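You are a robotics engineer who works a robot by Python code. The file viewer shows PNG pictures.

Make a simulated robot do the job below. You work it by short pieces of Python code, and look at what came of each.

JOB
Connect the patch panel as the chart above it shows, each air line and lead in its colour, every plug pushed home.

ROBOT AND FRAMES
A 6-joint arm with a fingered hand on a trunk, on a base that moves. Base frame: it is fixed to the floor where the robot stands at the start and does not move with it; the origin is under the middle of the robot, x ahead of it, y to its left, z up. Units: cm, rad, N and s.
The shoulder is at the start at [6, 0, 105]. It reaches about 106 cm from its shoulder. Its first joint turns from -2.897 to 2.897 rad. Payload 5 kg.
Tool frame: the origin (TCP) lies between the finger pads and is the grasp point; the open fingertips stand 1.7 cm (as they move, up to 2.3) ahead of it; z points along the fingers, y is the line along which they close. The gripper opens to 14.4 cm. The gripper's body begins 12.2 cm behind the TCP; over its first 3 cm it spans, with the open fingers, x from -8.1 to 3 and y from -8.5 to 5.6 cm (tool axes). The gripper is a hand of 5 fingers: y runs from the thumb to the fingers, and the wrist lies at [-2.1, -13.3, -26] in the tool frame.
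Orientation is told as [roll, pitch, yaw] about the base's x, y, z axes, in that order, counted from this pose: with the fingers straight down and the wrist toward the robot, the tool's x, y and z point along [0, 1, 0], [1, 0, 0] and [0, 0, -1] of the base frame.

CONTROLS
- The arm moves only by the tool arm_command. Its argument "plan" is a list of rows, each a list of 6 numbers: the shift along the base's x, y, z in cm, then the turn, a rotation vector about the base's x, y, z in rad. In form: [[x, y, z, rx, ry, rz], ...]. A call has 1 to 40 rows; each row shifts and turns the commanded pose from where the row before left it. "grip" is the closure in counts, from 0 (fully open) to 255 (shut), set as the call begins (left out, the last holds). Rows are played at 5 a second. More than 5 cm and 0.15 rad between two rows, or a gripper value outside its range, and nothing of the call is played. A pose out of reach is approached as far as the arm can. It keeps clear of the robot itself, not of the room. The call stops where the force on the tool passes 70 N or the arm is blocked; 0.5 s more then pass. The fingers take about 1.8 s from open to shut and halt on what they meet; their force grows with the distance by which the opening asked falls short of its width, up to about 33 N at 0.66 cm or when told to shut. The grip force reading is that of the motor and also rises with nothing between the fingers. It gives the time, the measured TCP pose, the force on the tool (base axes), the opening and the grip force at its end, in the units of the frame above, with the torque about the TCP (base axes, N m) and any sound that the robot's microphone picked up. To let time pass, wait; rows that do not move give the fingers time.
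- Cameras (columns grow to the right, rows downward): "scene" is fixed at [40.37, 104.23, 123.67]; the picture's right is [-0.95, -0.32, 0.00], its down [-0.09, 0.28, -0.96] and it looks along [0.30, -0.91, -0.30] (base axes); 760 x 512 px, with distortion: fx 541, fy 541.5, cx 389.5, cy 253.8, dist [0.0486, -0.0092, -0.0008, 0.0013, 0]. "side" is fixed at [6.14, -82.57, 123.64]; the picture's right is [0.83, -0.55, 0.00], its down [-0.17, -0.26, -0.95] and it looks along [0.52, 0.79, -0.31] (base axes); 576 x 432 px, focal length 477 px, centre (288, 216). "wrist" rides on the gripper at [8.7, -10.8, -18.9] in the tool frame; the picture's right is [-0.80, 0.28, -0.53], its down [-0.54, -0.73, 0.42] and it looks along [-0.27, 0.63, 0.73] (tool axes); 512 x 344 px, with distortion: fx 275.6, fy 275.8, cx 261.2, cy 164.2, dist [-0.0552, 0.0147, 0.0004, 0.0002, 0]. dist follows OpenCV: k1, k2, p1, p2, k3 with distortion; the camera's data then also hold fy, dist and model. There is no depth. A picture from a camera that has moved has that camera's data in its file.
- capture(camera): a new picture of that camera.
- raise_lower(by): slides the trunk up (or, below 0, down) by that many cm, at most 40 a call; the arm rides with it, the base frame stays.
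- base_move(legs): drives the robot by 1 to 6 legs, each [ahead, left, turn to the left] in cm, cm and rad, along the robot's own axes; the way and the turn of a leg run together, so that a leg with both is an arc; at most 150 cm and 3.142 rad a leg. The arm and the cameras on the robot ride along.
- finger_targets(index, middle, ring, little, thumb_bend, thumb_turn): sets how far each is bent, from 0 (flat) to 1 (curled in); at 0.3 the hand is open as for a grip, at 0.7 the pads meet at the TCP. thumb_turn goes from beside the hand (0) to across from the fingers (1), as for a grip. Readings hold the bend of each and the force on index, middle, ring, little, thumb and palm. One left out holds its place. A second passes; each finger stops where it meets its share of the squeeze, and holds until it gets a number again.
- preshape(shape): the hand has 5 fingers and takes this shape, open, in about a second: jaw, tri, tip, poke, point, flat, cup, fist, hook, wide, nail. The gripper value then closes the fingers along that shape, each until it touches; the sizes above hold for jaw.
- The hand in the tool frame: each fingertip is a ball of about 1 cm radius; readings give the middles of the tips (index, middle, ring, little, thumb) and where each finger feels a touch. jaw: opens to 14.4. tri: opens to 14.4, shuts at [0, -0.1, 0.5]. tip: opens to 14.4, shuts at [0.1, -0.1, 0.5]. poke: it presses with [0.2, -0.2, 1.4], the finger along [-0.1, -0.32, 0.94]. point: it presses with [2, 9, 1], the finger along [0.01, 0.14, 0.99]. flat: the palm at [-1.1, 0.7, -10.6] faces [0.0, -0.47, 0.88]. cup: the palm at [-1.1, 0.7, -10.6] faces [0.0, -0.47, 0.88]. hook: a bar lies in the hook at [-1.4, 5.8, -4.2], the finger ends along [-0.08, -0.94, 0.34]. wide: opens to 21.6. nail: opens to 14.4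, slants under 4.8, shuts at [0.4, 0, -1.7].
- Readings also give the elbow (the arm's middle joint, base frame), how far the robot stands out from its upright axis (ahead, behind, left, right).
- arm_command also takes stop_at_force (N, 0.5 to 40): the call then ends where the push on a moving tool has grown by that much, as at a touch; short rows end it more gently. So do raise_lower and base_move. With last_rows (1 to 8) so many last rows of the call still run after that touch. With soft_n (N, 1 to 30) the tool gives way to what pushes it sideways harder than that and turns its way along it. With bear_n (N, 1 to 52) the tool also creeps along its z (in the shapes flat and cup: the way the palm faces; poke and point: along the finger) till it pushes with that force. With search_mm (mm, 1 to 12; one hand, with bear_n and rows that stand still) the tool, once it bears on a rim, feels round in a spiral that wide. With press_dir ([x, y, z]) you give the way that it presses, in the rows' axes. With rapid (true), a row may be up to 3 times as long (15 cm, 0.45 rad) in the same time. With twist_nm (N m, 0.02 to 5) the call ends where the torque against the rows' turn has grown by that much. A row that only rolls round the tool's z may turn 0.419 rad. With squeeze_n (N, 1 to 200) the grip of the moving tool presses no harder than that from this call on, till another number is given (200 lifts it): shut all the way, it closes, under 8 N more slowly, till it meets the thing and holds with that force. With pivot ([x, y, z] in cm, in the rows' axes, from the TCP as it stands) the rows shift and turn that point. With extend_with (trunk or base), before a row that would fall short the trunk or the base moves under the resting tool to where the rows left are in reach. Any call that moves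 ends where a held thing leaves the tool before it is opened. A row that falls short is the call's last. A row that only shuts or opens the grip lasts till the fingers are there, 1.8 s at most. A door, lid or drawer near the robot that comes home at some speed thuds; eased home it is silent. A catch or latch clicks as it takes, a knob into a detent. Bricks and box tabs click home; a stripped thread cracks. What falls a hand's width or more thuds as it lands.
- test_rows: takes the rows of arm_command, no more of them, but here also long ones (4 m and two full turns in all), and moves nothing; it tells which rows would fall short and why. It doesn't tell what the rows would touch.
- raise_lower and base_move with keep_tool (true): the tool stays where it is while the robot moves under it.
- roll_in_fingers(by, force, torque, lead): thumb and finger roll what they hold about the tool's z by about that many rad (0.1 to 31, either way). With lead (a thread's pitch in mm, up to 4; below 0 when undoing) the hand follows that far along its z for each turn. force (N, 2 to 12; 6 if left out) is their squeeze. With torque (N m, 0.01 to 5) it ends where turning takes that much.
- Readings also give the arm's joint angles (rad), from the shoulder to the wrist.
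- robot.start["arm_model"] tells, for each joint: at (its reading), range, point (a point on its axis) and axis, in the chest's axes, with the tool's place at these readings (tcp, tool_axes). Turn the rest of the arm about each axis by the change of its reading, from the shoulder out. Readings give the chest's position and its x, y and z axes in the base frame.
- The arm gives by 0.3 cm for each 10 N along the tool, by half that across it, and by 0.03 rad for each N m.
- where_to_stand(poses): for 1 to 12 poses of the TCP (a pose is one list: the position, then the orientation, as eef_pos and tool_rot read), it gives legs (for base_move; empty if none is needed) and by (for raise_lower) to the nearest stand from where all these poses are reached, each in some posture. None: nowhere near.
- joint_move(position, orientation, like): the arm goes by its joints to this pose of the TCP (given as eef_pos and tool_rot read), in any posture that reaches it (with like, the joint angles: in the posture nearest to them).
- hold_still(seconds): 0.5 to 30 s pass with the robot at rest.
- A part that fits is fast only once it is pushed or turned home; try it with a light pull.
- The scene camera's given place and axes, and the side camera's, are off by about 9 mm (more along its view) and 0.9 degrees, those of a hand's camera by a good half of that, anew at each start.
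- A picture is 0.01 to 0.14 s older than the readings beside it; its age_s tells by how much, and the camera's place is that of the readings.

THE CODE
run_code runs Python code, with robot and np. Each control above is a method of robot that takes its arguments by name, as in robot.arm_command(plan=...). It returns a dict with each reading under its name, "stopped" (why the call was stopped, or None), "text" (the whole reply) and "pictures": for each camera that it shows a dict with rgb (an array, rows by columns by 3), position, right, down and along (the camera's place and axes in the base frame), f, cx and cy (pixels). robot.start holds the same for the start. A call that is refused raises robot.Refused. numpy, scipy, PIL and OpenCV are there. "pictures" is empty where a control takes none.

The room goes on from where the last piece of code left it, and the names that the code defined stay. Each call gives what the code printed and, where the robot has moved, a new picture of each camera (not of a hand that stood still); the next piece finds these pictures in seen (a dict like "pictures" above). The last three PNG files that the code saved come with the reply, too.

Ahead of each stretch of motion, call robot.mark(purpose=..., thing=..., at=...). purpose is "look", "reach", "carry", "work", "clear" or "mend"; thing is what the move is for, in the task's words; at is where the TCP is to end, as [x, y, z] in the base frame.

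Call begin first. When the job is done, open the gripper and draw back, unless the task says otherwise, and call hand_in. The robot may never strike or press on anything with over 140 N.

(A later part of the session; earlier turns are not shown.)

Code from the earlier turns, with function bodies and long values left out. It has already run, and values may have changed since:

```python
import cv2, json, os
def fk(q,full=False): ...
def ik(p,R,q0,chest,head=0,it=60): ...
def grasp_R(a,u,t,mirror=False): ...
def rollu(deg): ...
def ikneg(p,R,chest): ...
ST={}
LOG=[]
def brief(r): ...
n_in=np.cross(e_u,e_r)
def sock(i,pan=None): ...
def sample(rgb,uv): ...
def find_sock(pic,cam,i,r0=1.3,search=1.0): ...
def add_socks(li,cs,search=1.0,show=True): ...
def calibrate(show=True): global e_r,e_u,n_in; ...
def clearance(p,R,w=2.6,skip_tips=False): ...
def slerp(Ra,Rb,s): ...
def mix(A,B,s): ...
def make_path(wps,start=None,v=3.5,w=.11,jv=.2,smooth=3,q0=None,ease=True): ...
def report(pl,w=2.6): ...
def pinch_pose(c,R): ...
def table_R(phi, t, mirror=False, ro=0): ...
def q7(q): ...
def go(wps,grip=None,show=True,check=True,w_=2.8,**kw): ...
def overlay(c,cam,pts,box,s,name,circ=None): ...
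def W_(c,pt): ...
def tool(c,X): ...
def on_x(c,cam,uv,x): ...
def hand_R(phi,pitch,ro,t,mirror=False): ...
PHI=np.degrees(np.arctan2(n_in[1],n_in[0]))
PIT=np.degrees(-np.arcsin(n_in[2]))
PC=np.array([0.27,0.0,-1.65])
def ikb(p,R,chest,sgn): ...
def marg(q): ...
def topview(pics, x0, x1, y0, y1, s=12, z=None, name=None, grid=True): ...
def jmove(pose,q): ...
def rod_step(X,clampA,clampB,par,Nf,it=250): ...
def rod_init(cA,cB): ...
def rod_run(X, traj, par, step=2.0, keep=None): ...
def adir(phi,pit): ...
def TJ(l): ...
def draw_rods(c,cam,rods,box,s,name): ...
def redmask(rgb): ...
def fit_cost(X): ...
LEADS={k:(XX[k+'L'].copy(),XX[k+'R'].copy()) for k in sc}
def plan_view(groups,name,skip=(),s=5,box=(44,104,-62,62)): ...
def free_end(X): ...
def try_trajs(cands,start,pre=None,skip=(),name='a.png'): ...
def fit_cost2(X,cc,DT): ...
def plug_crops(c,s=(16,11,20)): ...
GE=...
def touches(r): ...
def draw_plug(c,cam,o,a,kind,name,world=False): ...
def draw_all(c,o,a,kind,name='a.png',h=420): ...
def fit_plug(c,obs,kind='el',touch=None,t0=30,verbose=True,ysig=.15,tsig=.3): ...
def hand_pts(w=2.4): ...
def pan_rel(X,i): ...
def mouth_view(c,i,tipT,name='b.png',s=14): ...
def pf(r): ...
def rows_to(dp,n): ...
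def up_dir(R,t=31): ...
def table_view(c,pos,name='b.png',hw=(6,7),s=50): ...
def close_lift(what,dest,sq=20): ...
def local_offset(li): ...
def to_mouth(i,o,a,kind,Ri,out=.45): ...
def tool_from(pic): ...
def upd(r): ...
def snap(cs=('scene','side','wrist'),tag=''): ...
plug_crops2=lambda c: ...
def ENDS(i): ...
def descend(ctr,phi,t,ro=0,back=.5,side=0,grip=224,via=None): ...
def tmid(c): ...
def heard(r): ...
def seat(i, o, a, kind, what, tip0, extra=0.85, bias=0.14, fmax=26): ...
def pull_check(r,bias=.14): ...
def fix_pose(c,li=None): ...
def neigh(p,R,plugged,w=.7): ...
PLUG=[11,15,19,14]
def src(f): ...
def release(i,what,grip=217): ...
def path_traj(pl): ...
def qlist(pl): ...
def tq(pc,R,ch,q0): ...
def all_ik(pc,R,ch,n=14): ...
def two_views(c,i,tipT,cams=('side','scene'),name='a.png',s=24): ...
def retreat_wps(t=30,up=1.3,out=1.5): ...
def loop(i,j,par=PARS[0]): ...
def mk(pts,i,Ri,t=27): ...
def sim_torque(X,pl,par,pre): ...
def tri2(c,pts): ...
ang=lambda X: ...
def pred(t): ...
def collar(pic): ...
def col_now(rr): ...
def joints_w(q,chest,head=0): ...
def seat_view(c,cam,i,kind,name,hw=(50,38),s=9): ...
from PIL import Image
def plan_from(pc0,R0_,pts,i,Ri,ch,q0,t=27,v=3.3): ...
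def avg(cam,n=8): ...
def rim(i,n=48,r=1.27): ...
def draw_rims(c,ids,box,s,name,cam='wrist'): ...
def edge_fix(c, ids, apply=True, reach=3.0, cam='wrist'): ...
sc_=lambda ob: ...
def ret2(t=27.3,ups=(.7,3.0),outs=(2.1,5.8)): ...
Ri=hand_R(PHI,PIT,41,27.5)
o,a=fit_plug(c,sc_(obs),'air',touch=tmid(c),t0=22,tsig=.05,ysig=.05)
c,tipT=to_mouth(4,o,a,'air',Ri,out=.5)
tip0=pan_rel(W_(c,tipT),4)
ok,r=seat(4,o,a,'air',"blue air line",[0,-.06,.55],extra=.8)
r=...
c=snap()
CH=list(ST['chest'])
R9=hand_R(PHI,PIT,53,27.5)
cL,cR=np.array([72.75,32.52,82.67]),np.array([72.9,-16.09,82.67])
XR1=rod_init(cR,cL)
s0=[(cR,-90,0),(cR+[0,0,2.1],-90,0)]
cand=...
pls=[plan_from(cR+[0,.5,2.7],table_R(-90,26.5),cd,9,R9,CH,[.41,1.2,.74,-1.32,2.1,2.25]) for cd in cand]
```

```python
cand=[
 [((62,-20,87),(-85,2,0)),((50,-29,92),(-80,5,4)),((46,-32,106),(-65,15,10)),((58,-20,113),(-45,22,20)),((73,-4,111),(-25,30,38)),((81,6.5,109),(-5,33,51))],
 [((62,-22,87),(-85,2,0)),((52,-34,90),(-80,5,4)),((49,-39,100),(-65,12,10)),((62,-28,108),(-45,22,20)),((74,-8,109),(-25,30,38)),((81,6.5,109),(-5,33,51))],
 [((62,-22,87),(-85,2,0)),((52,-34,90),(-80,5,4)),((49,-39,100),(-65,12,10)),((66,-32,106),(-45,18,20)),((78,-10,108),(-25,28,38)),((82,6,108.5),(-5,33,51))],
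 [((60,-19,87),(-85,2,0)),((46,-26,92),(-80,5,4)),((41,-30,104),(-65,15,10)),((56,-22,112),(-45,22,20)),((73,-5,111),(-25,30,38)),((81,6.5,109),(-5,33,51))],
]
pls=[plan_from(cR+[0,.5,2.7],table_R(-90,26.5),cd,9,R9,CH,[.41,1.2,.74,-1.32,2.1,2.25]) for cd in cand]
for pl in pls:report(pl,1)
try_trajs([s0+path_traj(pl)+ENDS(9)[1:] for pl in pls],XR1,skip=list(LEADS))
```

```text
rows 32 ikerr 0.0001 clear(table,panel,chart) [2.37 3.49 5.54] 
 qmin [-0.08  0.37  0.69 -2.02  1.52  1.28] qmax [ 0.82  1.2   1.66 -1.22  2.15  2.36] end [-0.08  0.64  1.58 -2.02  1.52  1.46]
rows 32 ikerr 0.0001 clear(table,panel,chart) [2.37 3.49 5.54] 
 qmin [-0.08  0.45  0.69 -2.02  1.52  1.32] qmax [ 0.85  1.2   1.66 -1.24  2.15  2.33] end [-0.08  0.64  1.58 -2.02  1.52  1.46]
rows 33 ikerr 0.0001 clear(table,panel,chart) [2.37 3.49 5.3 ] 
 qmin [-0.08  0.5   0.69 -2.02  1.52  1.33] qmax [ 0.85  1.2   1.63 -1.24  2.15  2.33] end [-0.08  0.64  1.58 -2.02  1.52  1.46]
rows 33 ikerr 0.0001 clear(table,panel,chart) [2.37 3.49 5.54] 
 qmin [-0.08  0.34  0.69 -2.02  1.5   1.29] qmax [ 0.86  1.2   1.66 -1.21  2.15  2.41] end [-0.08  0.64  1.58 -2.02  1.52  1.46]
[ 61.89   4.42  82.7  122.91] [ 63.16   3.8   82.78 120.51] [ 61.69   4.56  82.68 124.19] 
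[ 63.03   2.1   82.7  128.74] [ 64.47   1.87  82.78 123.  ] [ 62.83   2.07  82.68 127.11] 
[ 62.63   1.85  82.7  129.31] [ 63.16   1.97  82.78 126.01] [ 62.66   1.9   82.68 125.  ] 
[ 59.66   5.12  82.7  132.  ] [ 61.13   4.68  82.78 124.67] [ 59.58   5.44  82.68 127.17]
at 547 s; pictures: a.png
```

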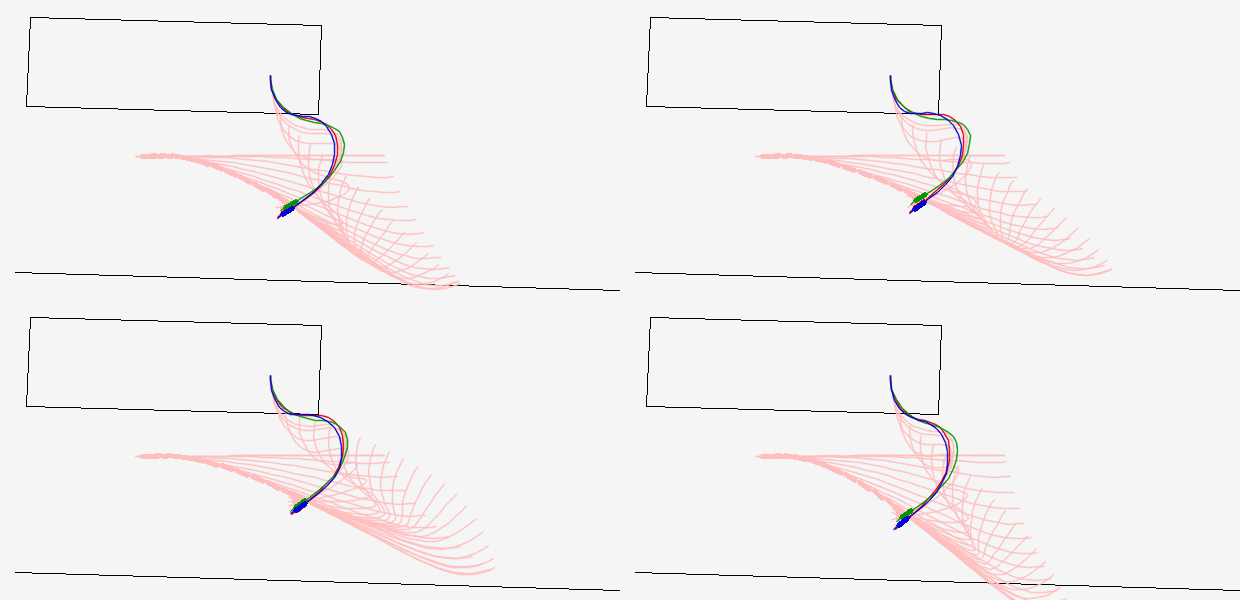

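```python
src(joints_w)
tgt=np.array([72.9,-15.55,83.32])
for phi,ro in ((-90,-1),(-90,-4)):
    Rg=table_R(phi,26.5,ro=ro);p_,R_=pinch_pose(tgt,Rg)
    q_=[q for q in all_ik(tgt,Rg,ST['chest'],20) if q[4]>0][0]
    pp,RR,A_,Pp=fk(q_,True);print(q_);print(Pp+ST['chest']);print(A_)
    Hh=hand_pts(2);print((p_+Hh[-9:,:3]@R_.T),clearance(p_,R_,2),neigh(p_,R_,PLUG,2))
Rg=table_R(-90,26.5,ro=-2)
wps=ret2(27.5,(1.,3.6),(1.8,5.8))+[pinch_pose((77,26,110),hand_R(-15,28,30,28)),pinch_pose((72,0,107),hand_R(-50,18,14,27.5)),pinch_pose((72.5,-14.5,97),hand_R(-82,6,2,27)),pinch_pose(tgt+[0,0,6],Rg),pinch_pose(tgt+[0,0,1.6],Rg)]
pl=make_path(wps,v=3.8);report(pl,2)
for q_ in pl['Q'][::8]:
    print((fk(q_,True)[3]+ST['chest'])[3:].ravel())
```

```text
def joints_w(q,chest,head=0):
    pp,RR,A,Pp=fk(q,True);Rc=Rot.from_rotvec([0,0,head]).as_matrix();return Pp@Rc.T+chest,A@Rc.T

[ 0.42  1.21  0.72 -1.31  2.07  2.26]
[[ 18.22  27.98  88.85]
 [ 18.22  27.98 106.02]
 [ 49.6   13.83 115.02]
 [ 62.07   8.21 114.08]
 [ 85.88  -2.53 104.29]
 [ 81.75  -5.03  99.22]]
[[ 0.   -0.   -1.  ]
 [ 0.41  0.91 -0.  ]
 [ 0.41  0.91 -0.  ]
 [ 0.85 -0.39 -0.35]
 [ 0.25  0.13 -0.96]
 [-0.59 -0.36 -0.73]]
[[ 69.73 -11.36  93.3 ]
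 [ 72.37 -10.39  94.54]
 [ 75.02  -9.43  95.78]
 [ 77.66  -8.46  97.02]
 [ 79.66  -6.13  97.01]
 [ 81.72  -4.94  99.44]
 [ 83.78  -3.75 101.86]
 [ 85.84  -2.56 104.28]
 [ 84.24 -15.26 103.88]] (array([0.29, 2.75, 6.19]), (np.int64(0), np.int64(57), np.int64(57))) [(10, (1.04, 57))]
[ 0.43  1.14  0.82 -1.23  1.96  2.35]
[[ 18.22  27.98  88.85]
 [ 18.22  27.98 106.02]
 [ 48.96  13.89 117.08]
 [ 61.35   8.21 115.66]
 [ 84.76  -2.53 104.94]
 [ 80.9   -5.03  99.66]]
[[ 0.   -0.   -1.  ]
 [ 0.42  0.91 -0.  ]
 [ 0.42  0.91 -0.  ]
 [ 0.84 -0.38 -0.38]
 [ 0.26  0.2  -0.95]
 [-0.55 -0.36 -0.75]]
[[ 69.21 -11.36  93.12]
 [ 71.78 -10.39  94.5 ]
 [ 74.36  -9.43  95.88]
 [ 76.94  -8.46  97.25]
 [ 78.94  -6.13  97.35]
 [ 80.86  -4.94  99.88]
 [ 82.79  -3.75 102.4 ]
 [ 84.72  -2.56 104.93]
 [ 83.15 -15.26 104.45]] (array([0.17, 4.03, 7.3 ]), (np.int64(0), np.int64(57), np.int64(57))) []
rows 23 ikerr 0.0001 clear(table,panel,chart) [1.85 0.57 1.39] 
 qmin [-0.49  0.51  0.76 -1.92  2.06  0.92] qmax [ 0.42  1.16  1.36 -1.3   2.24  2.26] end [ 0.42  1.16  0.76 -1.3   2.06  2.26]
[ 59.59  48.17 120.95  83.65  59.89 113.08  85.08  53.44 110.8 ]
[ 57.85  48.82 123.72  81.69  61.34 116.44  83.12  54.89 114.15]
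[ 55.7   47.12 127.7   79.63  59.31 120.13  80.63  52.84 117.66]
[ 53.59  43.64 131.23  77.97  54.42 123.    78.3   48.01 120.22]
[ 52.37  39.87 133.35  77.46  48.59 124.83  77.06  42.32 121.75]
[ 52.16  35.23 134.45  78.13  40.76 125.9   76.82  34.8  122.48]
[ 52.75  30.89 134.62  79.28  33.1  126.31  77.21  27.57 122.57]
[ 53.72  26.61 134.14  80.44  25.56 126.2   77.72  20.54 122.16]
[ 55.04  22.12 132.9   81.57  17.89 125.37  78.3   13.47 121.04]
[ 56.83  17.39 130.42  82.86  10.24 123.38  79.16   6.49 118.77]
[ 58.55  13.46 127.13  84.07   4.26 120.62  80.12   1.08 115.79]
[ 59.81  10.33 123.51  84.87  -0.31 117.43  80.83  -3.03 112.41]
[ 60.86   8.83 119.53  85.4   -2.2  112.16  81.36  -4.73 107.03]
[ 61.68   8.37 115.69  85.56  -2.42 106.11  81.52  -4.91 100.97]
at 547 s; pictures: none, as the robot has not moved
```

```python
Rg=table_R(-90,26.5,ro=-3)
release(4,"blue air line plug in socket 4",221)
robot.mark(purpose="reach",thing="blue air line for 3-9, right plug",at=[float(x) for x in pinch_pose(tgt,Rg)[0]])
wps=ret2(27.5,(1.,3.6),(1.8,5.8))+[pinch_pose((77,26,110),hand_R(-15,28,30,28)),pinch_pose((72,0,107),hand_R(-50,18,13,27.5)),pinch_pose((72.3,-15,97),hand_R(-83,6,0,27)),pinch_pose(tgt+[0,0,6],Rg),pinch_pose(tgt+[0,0,1.6],Rg)]
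r=go(wps,v=3.8,w_=2)
c=snap();table_view(c,tgt)
Image.fromarray(cv2.resize(c['side']['rgb'][90:290,220:440],None,fx=5,fy=5,interpolation=cv2.INTER_CUBIC)).save('a.png')
```

```text
open 2.06 [0.0, 0.1, 0.0, 0.1, 0.0, 0.0] [-0.7, 0.5, 0.7]
rows 23 ikerr 0.0001 clear(table,panel,chart) [1.81 0.62 1.39] 
 qmin [-0.49  0.52  0.77 -1.92  2.03  0.92] qmax [ 0.43  1.15  1.36 -1.27  2.21  2.29] end [ 0.43  1.15  0.78 -1.27  2.03  2.29]
test: every row is in reach
fingertips at the last pose, as now bent (base frame): [[70.6, -15.6, 84.8], [73.0, -11.9, 88.9], [73.4, -9.3, 89.1], [73.6, -7.3, 89.1], [74.8, -15.5, 85.2]]
t 554.6 p [72.78, -15.97, 83.34] rot [0.461, 0.055, 3.142] F [0.7, -0.9, -0.3] w 2.06 ff [0.0, 0.0, 0.0, 0.0, 0.0, 0.0] stop None
   > joints allow a turn about the tool's z of: [1.047, -2.618]
   miss [-0.14 -0.06  0.15] [ 0.05 -0.04 -0.01] q [ 0.42  1.13  0.81 -1.26  2.02  2.3 ]
at 555 s; pictures: scene, wrist, side, b.png, a.png
```

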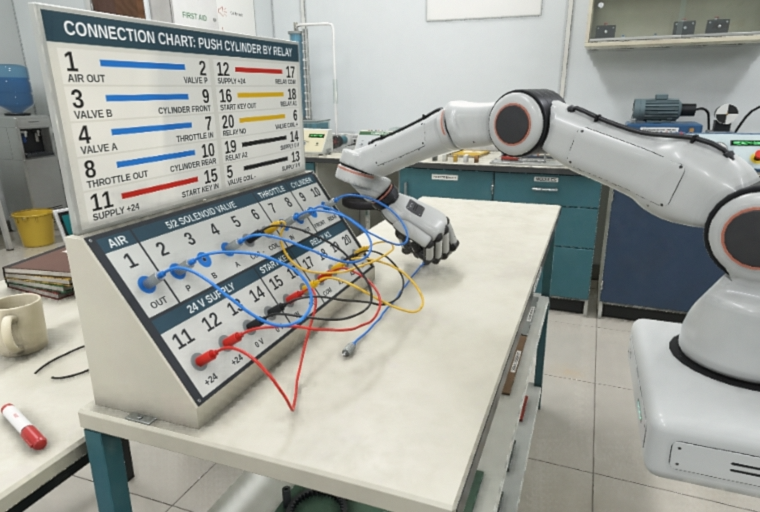

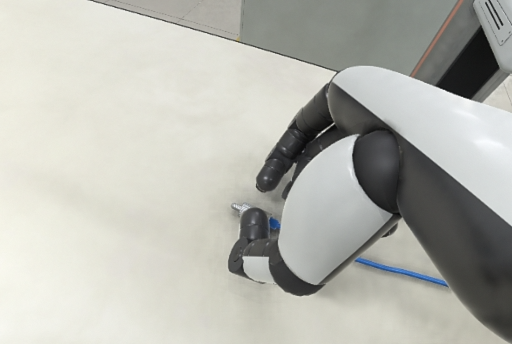

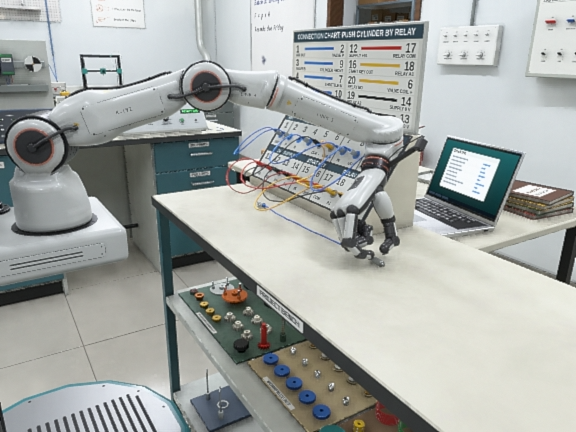

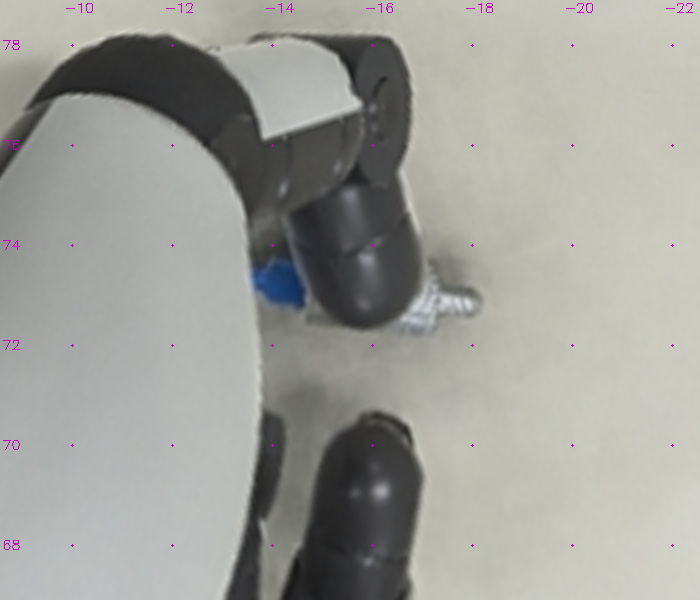

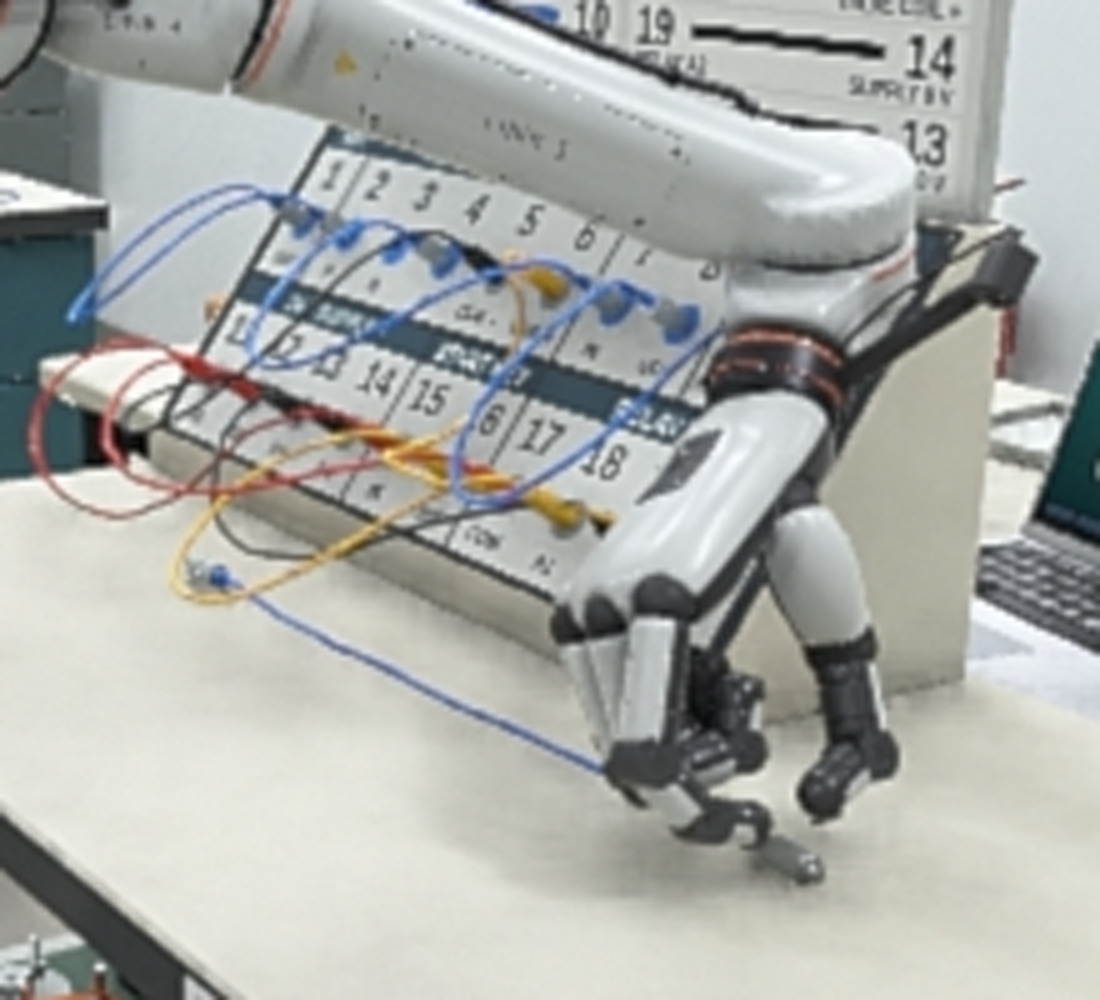

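```python
r=descend([73.06,-15.96],-94.5,26.5,ro=-2,back=.62,grip=None)
if W_(ST,PC)[2]<83.38 and not r['stopped']:
    print(close_lift("blue air line to socket 9",sock(9)))
c=snap();plug_crops(c)
```

```text
down [ 0.13  0.13 -0.13] [-0.2, -0.2, -0.1] [0.2, 0.1, 0.0, 0.0, 0.0, 0.1] None
bear [ 73.13 -15.19  83.11] [-0.6, 1.0, 3.9] [3.5, 0.1, 0.1, 0.0, 0.0, 0.1] [[-0.38, 2.12, -0.88], None, None, None, None]
shut 0.91 [5.8, 0.0, 0.0, 0.1, 4.0, 0.0] [[0.09, 0.96, -1.16], None, None, None, [0.22, -0.78, -1.52]] [ 73.18 -15.17  82.97]
lift 0.73 [6.1, 0.0, 0.0, 0.0, 6.1, 0.0] [[0.38, 0.58, -1.43], None, None, None, [0.3, -0.71, -1.31]] None
True
{'scene': (398, 230, 16), 'wrist': (204, 164, 11), 'side': (359, 237, 20)}
at 560 s; pictures: scene, wrist, side, a.png, b.png, c.png
```

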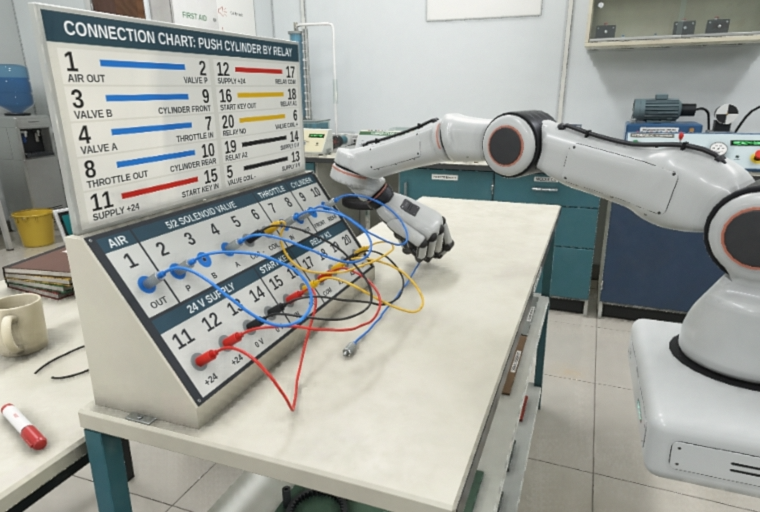

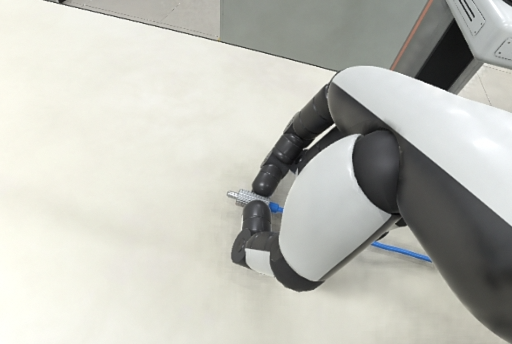

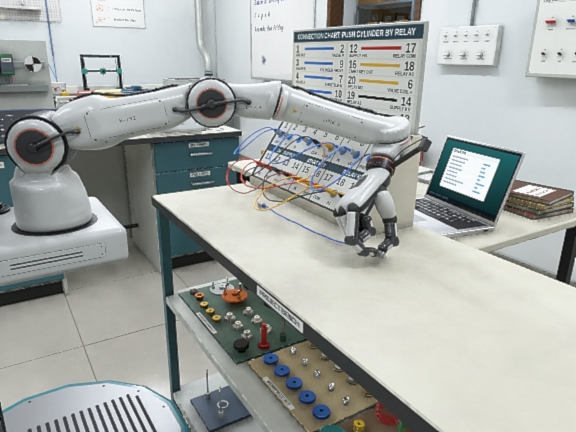

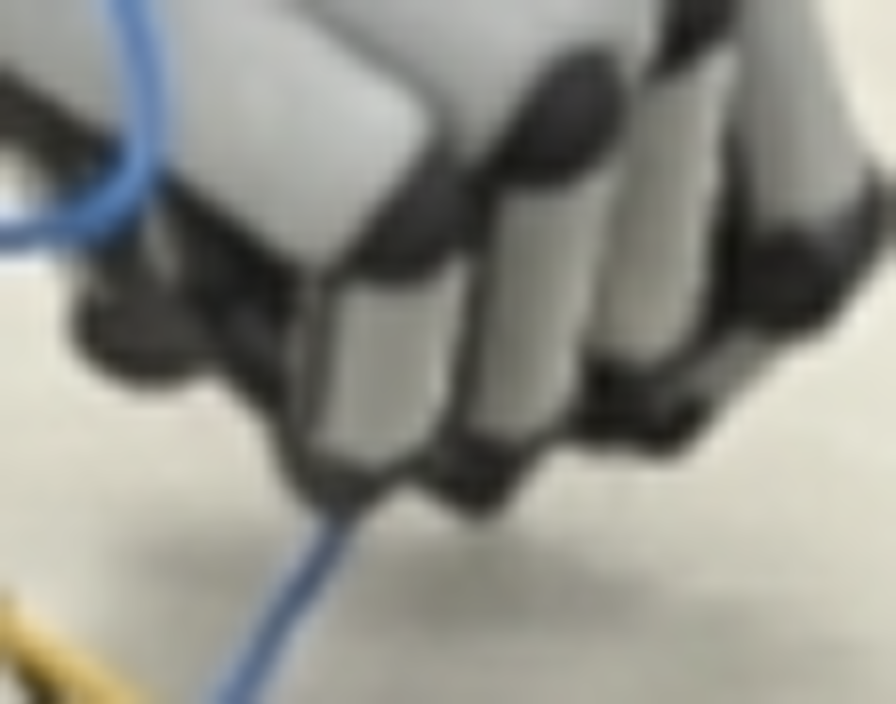

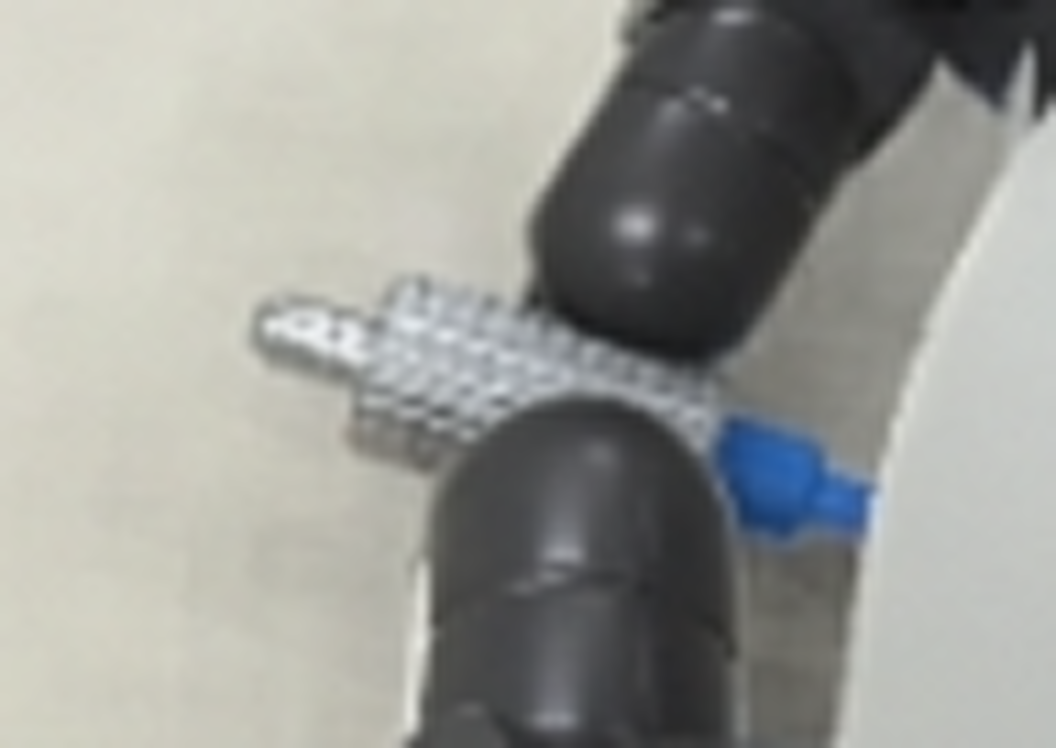

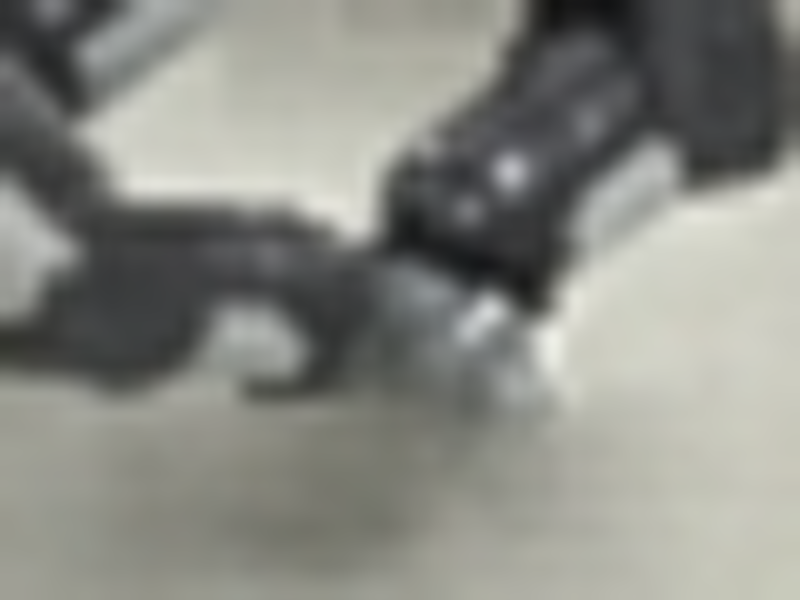

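```python
wps=[pinch_pose(p_,hand_R(*h,27)) for p_,h in [((62,-21,87),(-88,2,0)),((51,-30,90),(-80,5,4)),((49,-33.5,99),(-67,12,9))]]
r=go(wps,v=3.0,w_=1)
c=snap()
topview([(c['scene'],'scene'),(c['side'],'side')],50,80,-20,35,s=18,z=82.7,name='a.png')
```

```text
rows 14 ikerr 0.0000 clear(table,panel,chart) [2.   3.33 5.44] 
 qmin [ 0.42  0.62  0.61 -1.35  1.57  1.78] qmax [ 0.83  1.24  1.4  -1.23  2.21  2.35] end [ 0.83  0.62  1.36 -1.34  1.57  1.78]
test: every row is in reach
fingertips at the last pose, as now bent (base frame): [[47.8, -34.3, 99.1], [48.8, -30.1, 104.8], [48.0, -27.8, 105.2], [47.3, -26.0, 105.4], [50.3, -33.0, 98.9]]
t 563.4 p [48.72, -33.91, 97.41] rot [0.257, -0.157, -2.708] F [0.0, -1.3, -0.2] w 0.35 ff [11.2, 0.1, 0.0, 0.1, 11.2, 0.1] stop None
   > touch: [[0.37, 0.45, -1.13], -, -, -, [0.38, -0.67, -1.33]]
   > joints allow a turn about the tool's z of: [1.222, -1.571]
   miss [-0.1  -0.05  0.  ] [0.14 0.25 0.03] q [ 0.83  0.62  1.36 -1.34  1.57  1.78]
at 564 s; pictures: scene, wrist, side, a.png
```

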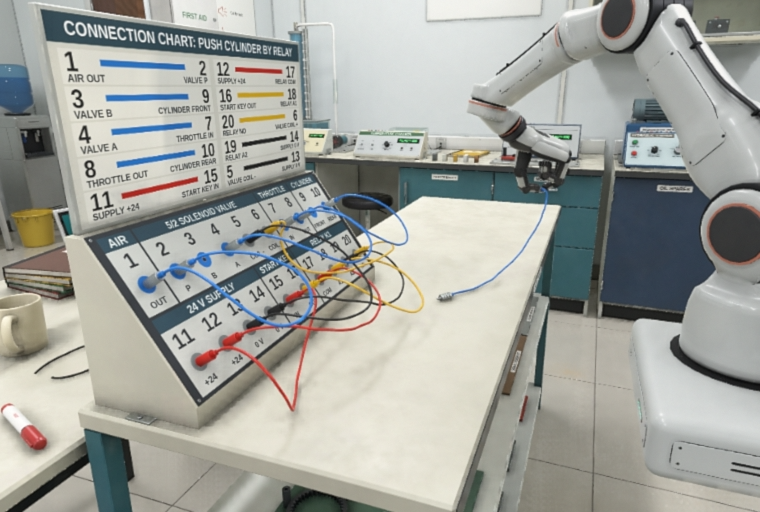

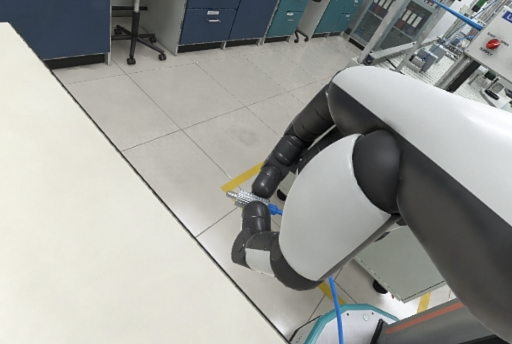

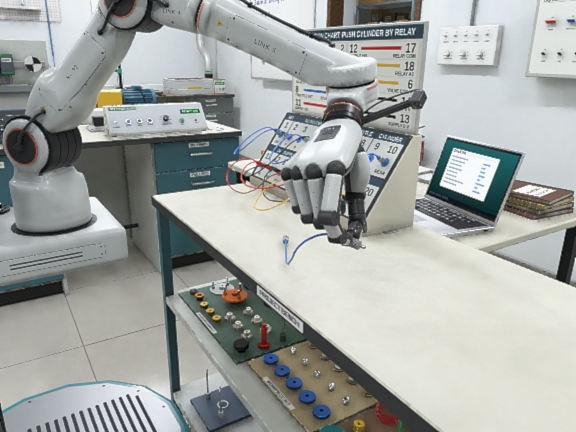

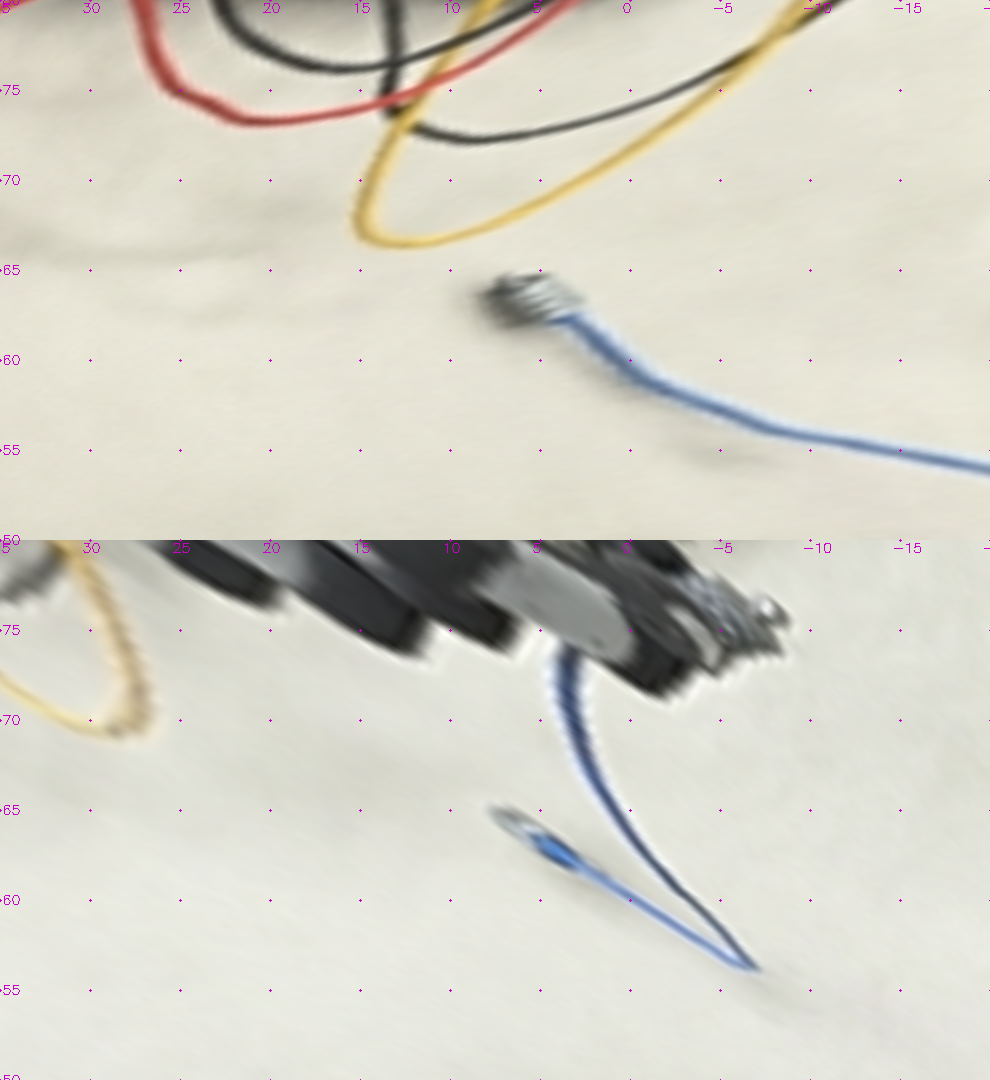

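```python
Ri=hand_R(PHI,PIT,53,27.5)
wps=mk([((50,-33.5,106),(-60,16,13)),((63,-28,109),(-45,21,22)),((77,-9,109),(-25,28,38)),((82,6,108.5),(-5,33,51))],9,Ri,t=27.3)
r=go(wps,v=3.2,w_=1)
c=snap();c['wrist']['rgb']=avg('wrist',6).round().astype(np.uint8)
edge_fix(c,[6,7,8,9,10,17,18,19,20]);plug_crops(c);print(c['touch'])
```

```text
rows 22 ikerr 0.0000 clear(table,panel,chart) [15.79  3.81  5.54] 
 qmin [-0.08  0.49  1.22 -2.02  1.52  1.32] qmax [ 0.83  0.64  1.63 -1.34  1.71  1.78] end [-0.08  0.64  1.57 -2.02  1.52  1.45]
test: every row is in reach
fingertips at the last pose, as now bent (base frame): [[87.5, 7.2, 102.2], [84.9, 12.4, 106.6], [82.7, 12.4, 107.6], [81.1, 12.5, 108.6], [86.2, 9.0, 100.6]]
t 569.0 p [86.68, 6.75, 100.64] rot [-0.376, -0.706, -0.946] F [-0.3, -0.7, 0.4] w 0.34 ff [8.4, 0.0, 0.0, 0.0, 8.3, 0.0] stop None
   > touch: [[0.23, 0.56, -1.21], -, -, -, [0.25, -0.7, -1.22]]
   > joints allow a turn about the tool's z of: [1.222, -1.222]
   miss [0.09 0.08 0.04] [ 0.37 -0.1   0.01] q [-0.08  0.64  1.57 -2.01  1.51  1.46]
edge fix [-0.11  0.01  0.06] [0.03 0.06 0.08] n 152 rms 0.04
{'scene': (299, 179, 16), 'wrist': (204, 164, 11), 'side': (339, 134, 20)}
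[[0.23, 0.56, -1.21], None, None, None, [0.25, -0.7, -1.22]]
at 569 s; pictures: scene, wrist, side, a.png, b.png, c.png
```

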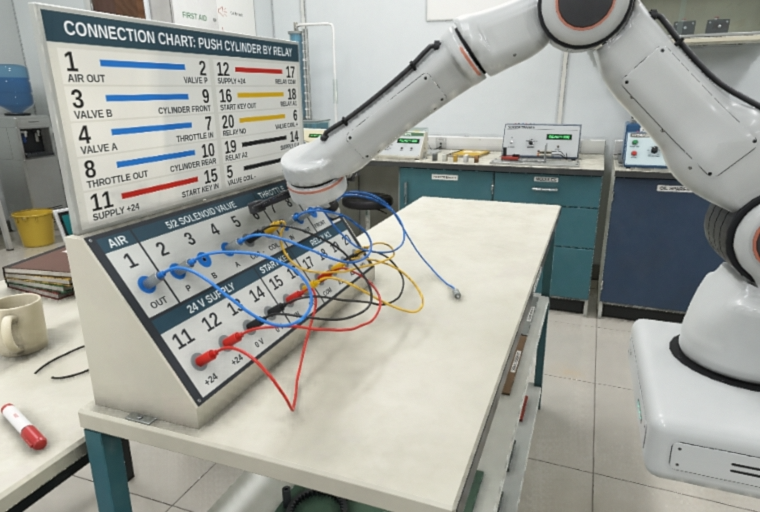

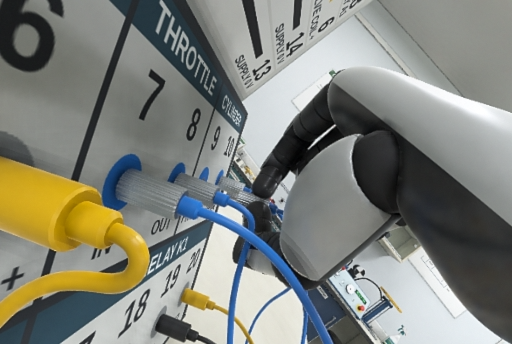

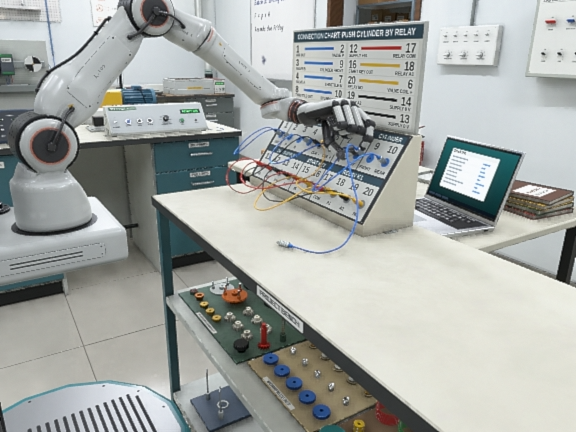

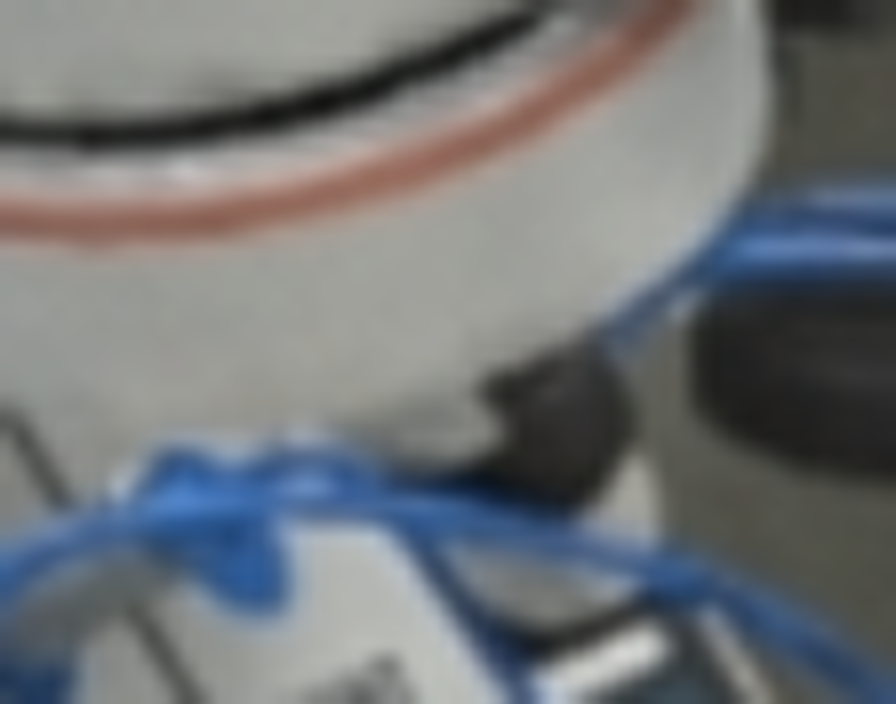

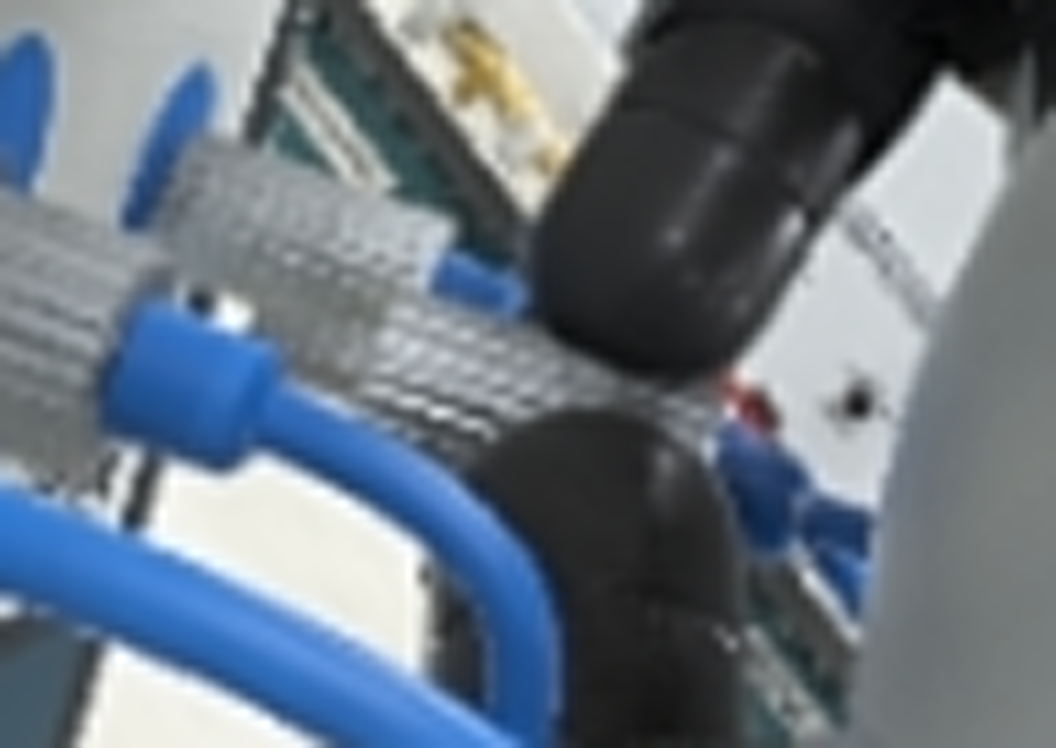

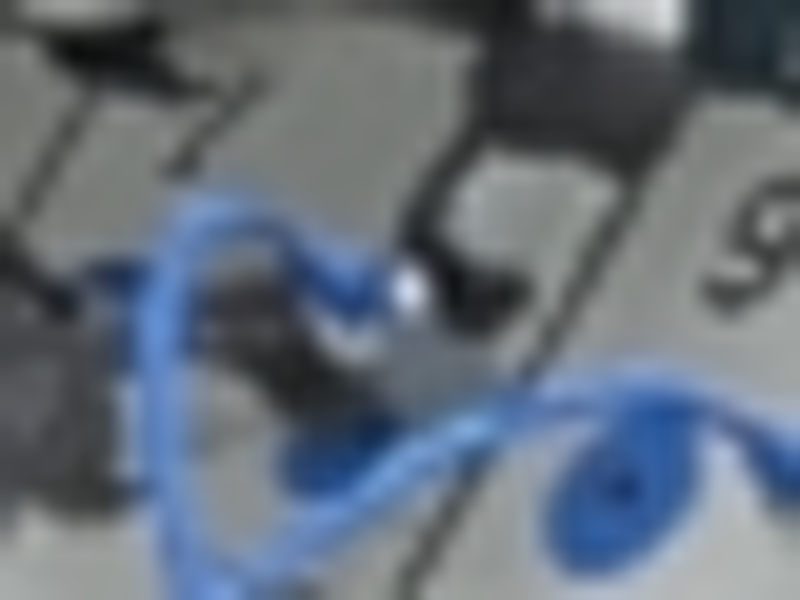

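```python
cp_=LOG[-2]
A_=cv2.resize(cp_['wrist']['rgb'][180:220,215:290],None,fx=13,fy=13,interpolation=cv2.INTER_CUBIC)
B_=cv2.resize(c['wrist']['rgb'][180:220,215:290],None,fx=13,fy=13,interpolation=cv2.INTER_CUBIC)
Image.fromarray(np.vstack([A_,np.clip((B_.astype(float)-50)*1.7,0,255).astype(np.uint8)])).save('b.png')
obs=[('wrist','front',(375,368),10),('wrist','rear',(714,478),7),('wrist','rel',(798,510),7),('wrist','r',(450,300),12),('wrist','r',(718,390),9),('wrist','r',(440,468),14),('side','rel',(325,275),25)]
o,a=fit_plug(c,sc_(obs),'air',touch=tmid(c),t0=22,tsig=.04,ysig=.03);draw_all(c,o,a,'air',h=500)
print(pan_rel(W_(c,o+a*2.22),9))
ph_=sock(9)-GE['air']['front']*n_in-Ri@o
print(clearance(ph_,Ri,.4,True),neigh(ph_,Ri,PLUG,.4))
```

```text
centre [ 0.66 -0.05 -0.74] t 22.8 yaw -1.1 tip [ 2.71 -0.1   0.12] sd [0.06 0.07 0.1  1.93 1.29] cost 4.2
[ 0.1  -0.25  2.23]
(array([14.53,  0.68,  2.81]), (np.int64(12), np.int64(56), np.int64(6))) [(8, (0.28, 16)), (5, (0.93, 58)), (7, (0.21, 19))]
at 569 s; pictures: b.png
```

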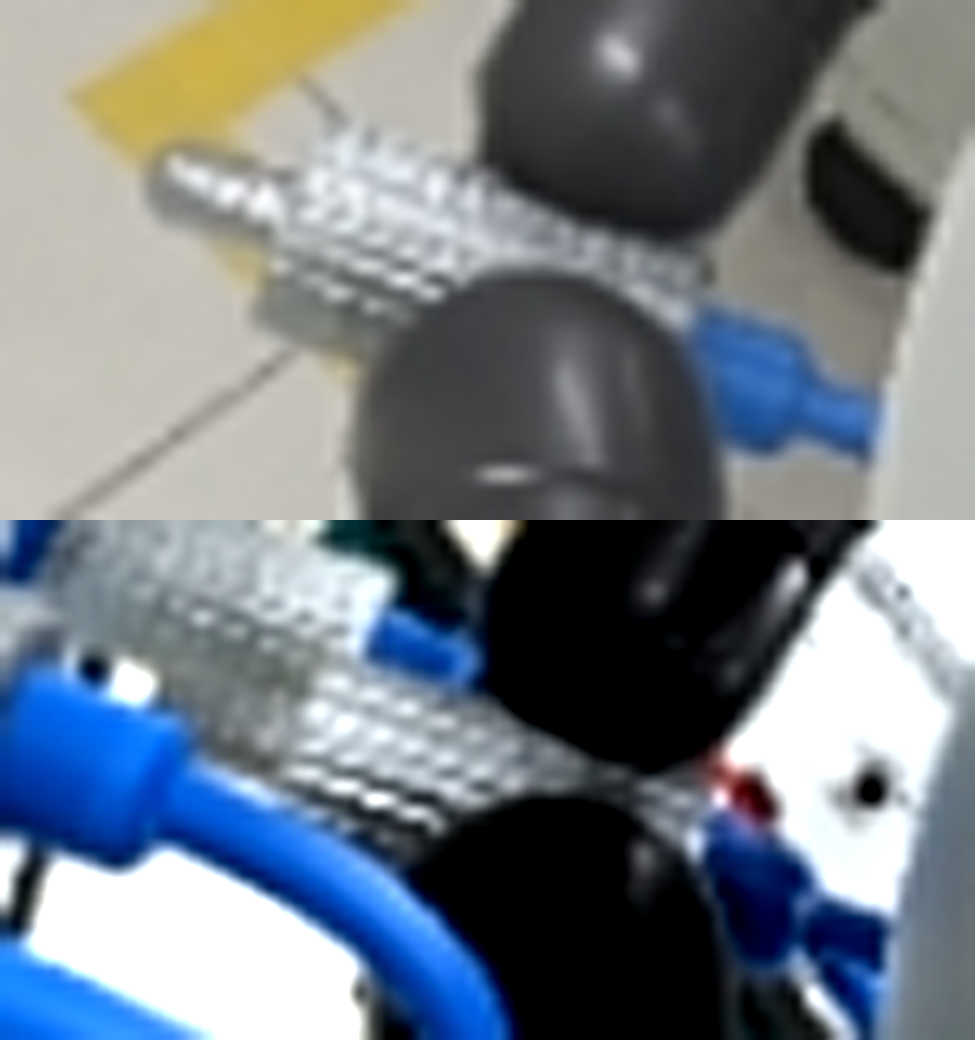

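```python
Ri=hand_R(PHI,PIT,53,27.3)
c,tipT=to_mouth(9,o,a,'air',Ri,out=.5)
c['wrist']['rgb']=avg('wrist',4).round().astype(np.uint8)
edge_fix(c,[6,7,8,9,10,18,19,20]);tip0=pan_rel(W_(c,tipT),9);print(tip0,ST['r']['finger forces'],ST['r']['touch'])
mouth_view(c,9,tipT,s=12)
draw_rims(c,[6,7,8,9,10,18,19,20],(80,120,290,344),4,'a.png')
```

```text
home clearance (array([14.43,  0.61,  2.76]), (np.int64(12), np.int64(56), np.int64(6))) misalign 4.5
tip [ 0.22 -0.08  0.53] None [-2.8, -0.4, 0.4]
(200, 166, 12)
edge fix [-0.06 -0.01 -0.05] [-0.1   0.02  0.03] n 105 rms 0.06
[ 0.16 -0.09  0.48] [14.5, 0.0, 0.0, 0.1, 14.3, 0.0] [[0.24, 0.51, -0.94], None, None, None, [0.33, -0.7, -1.06]]
(200, 166, 12)
at 570 s; pictures: scene, wrist, side, b.png, a.png
```

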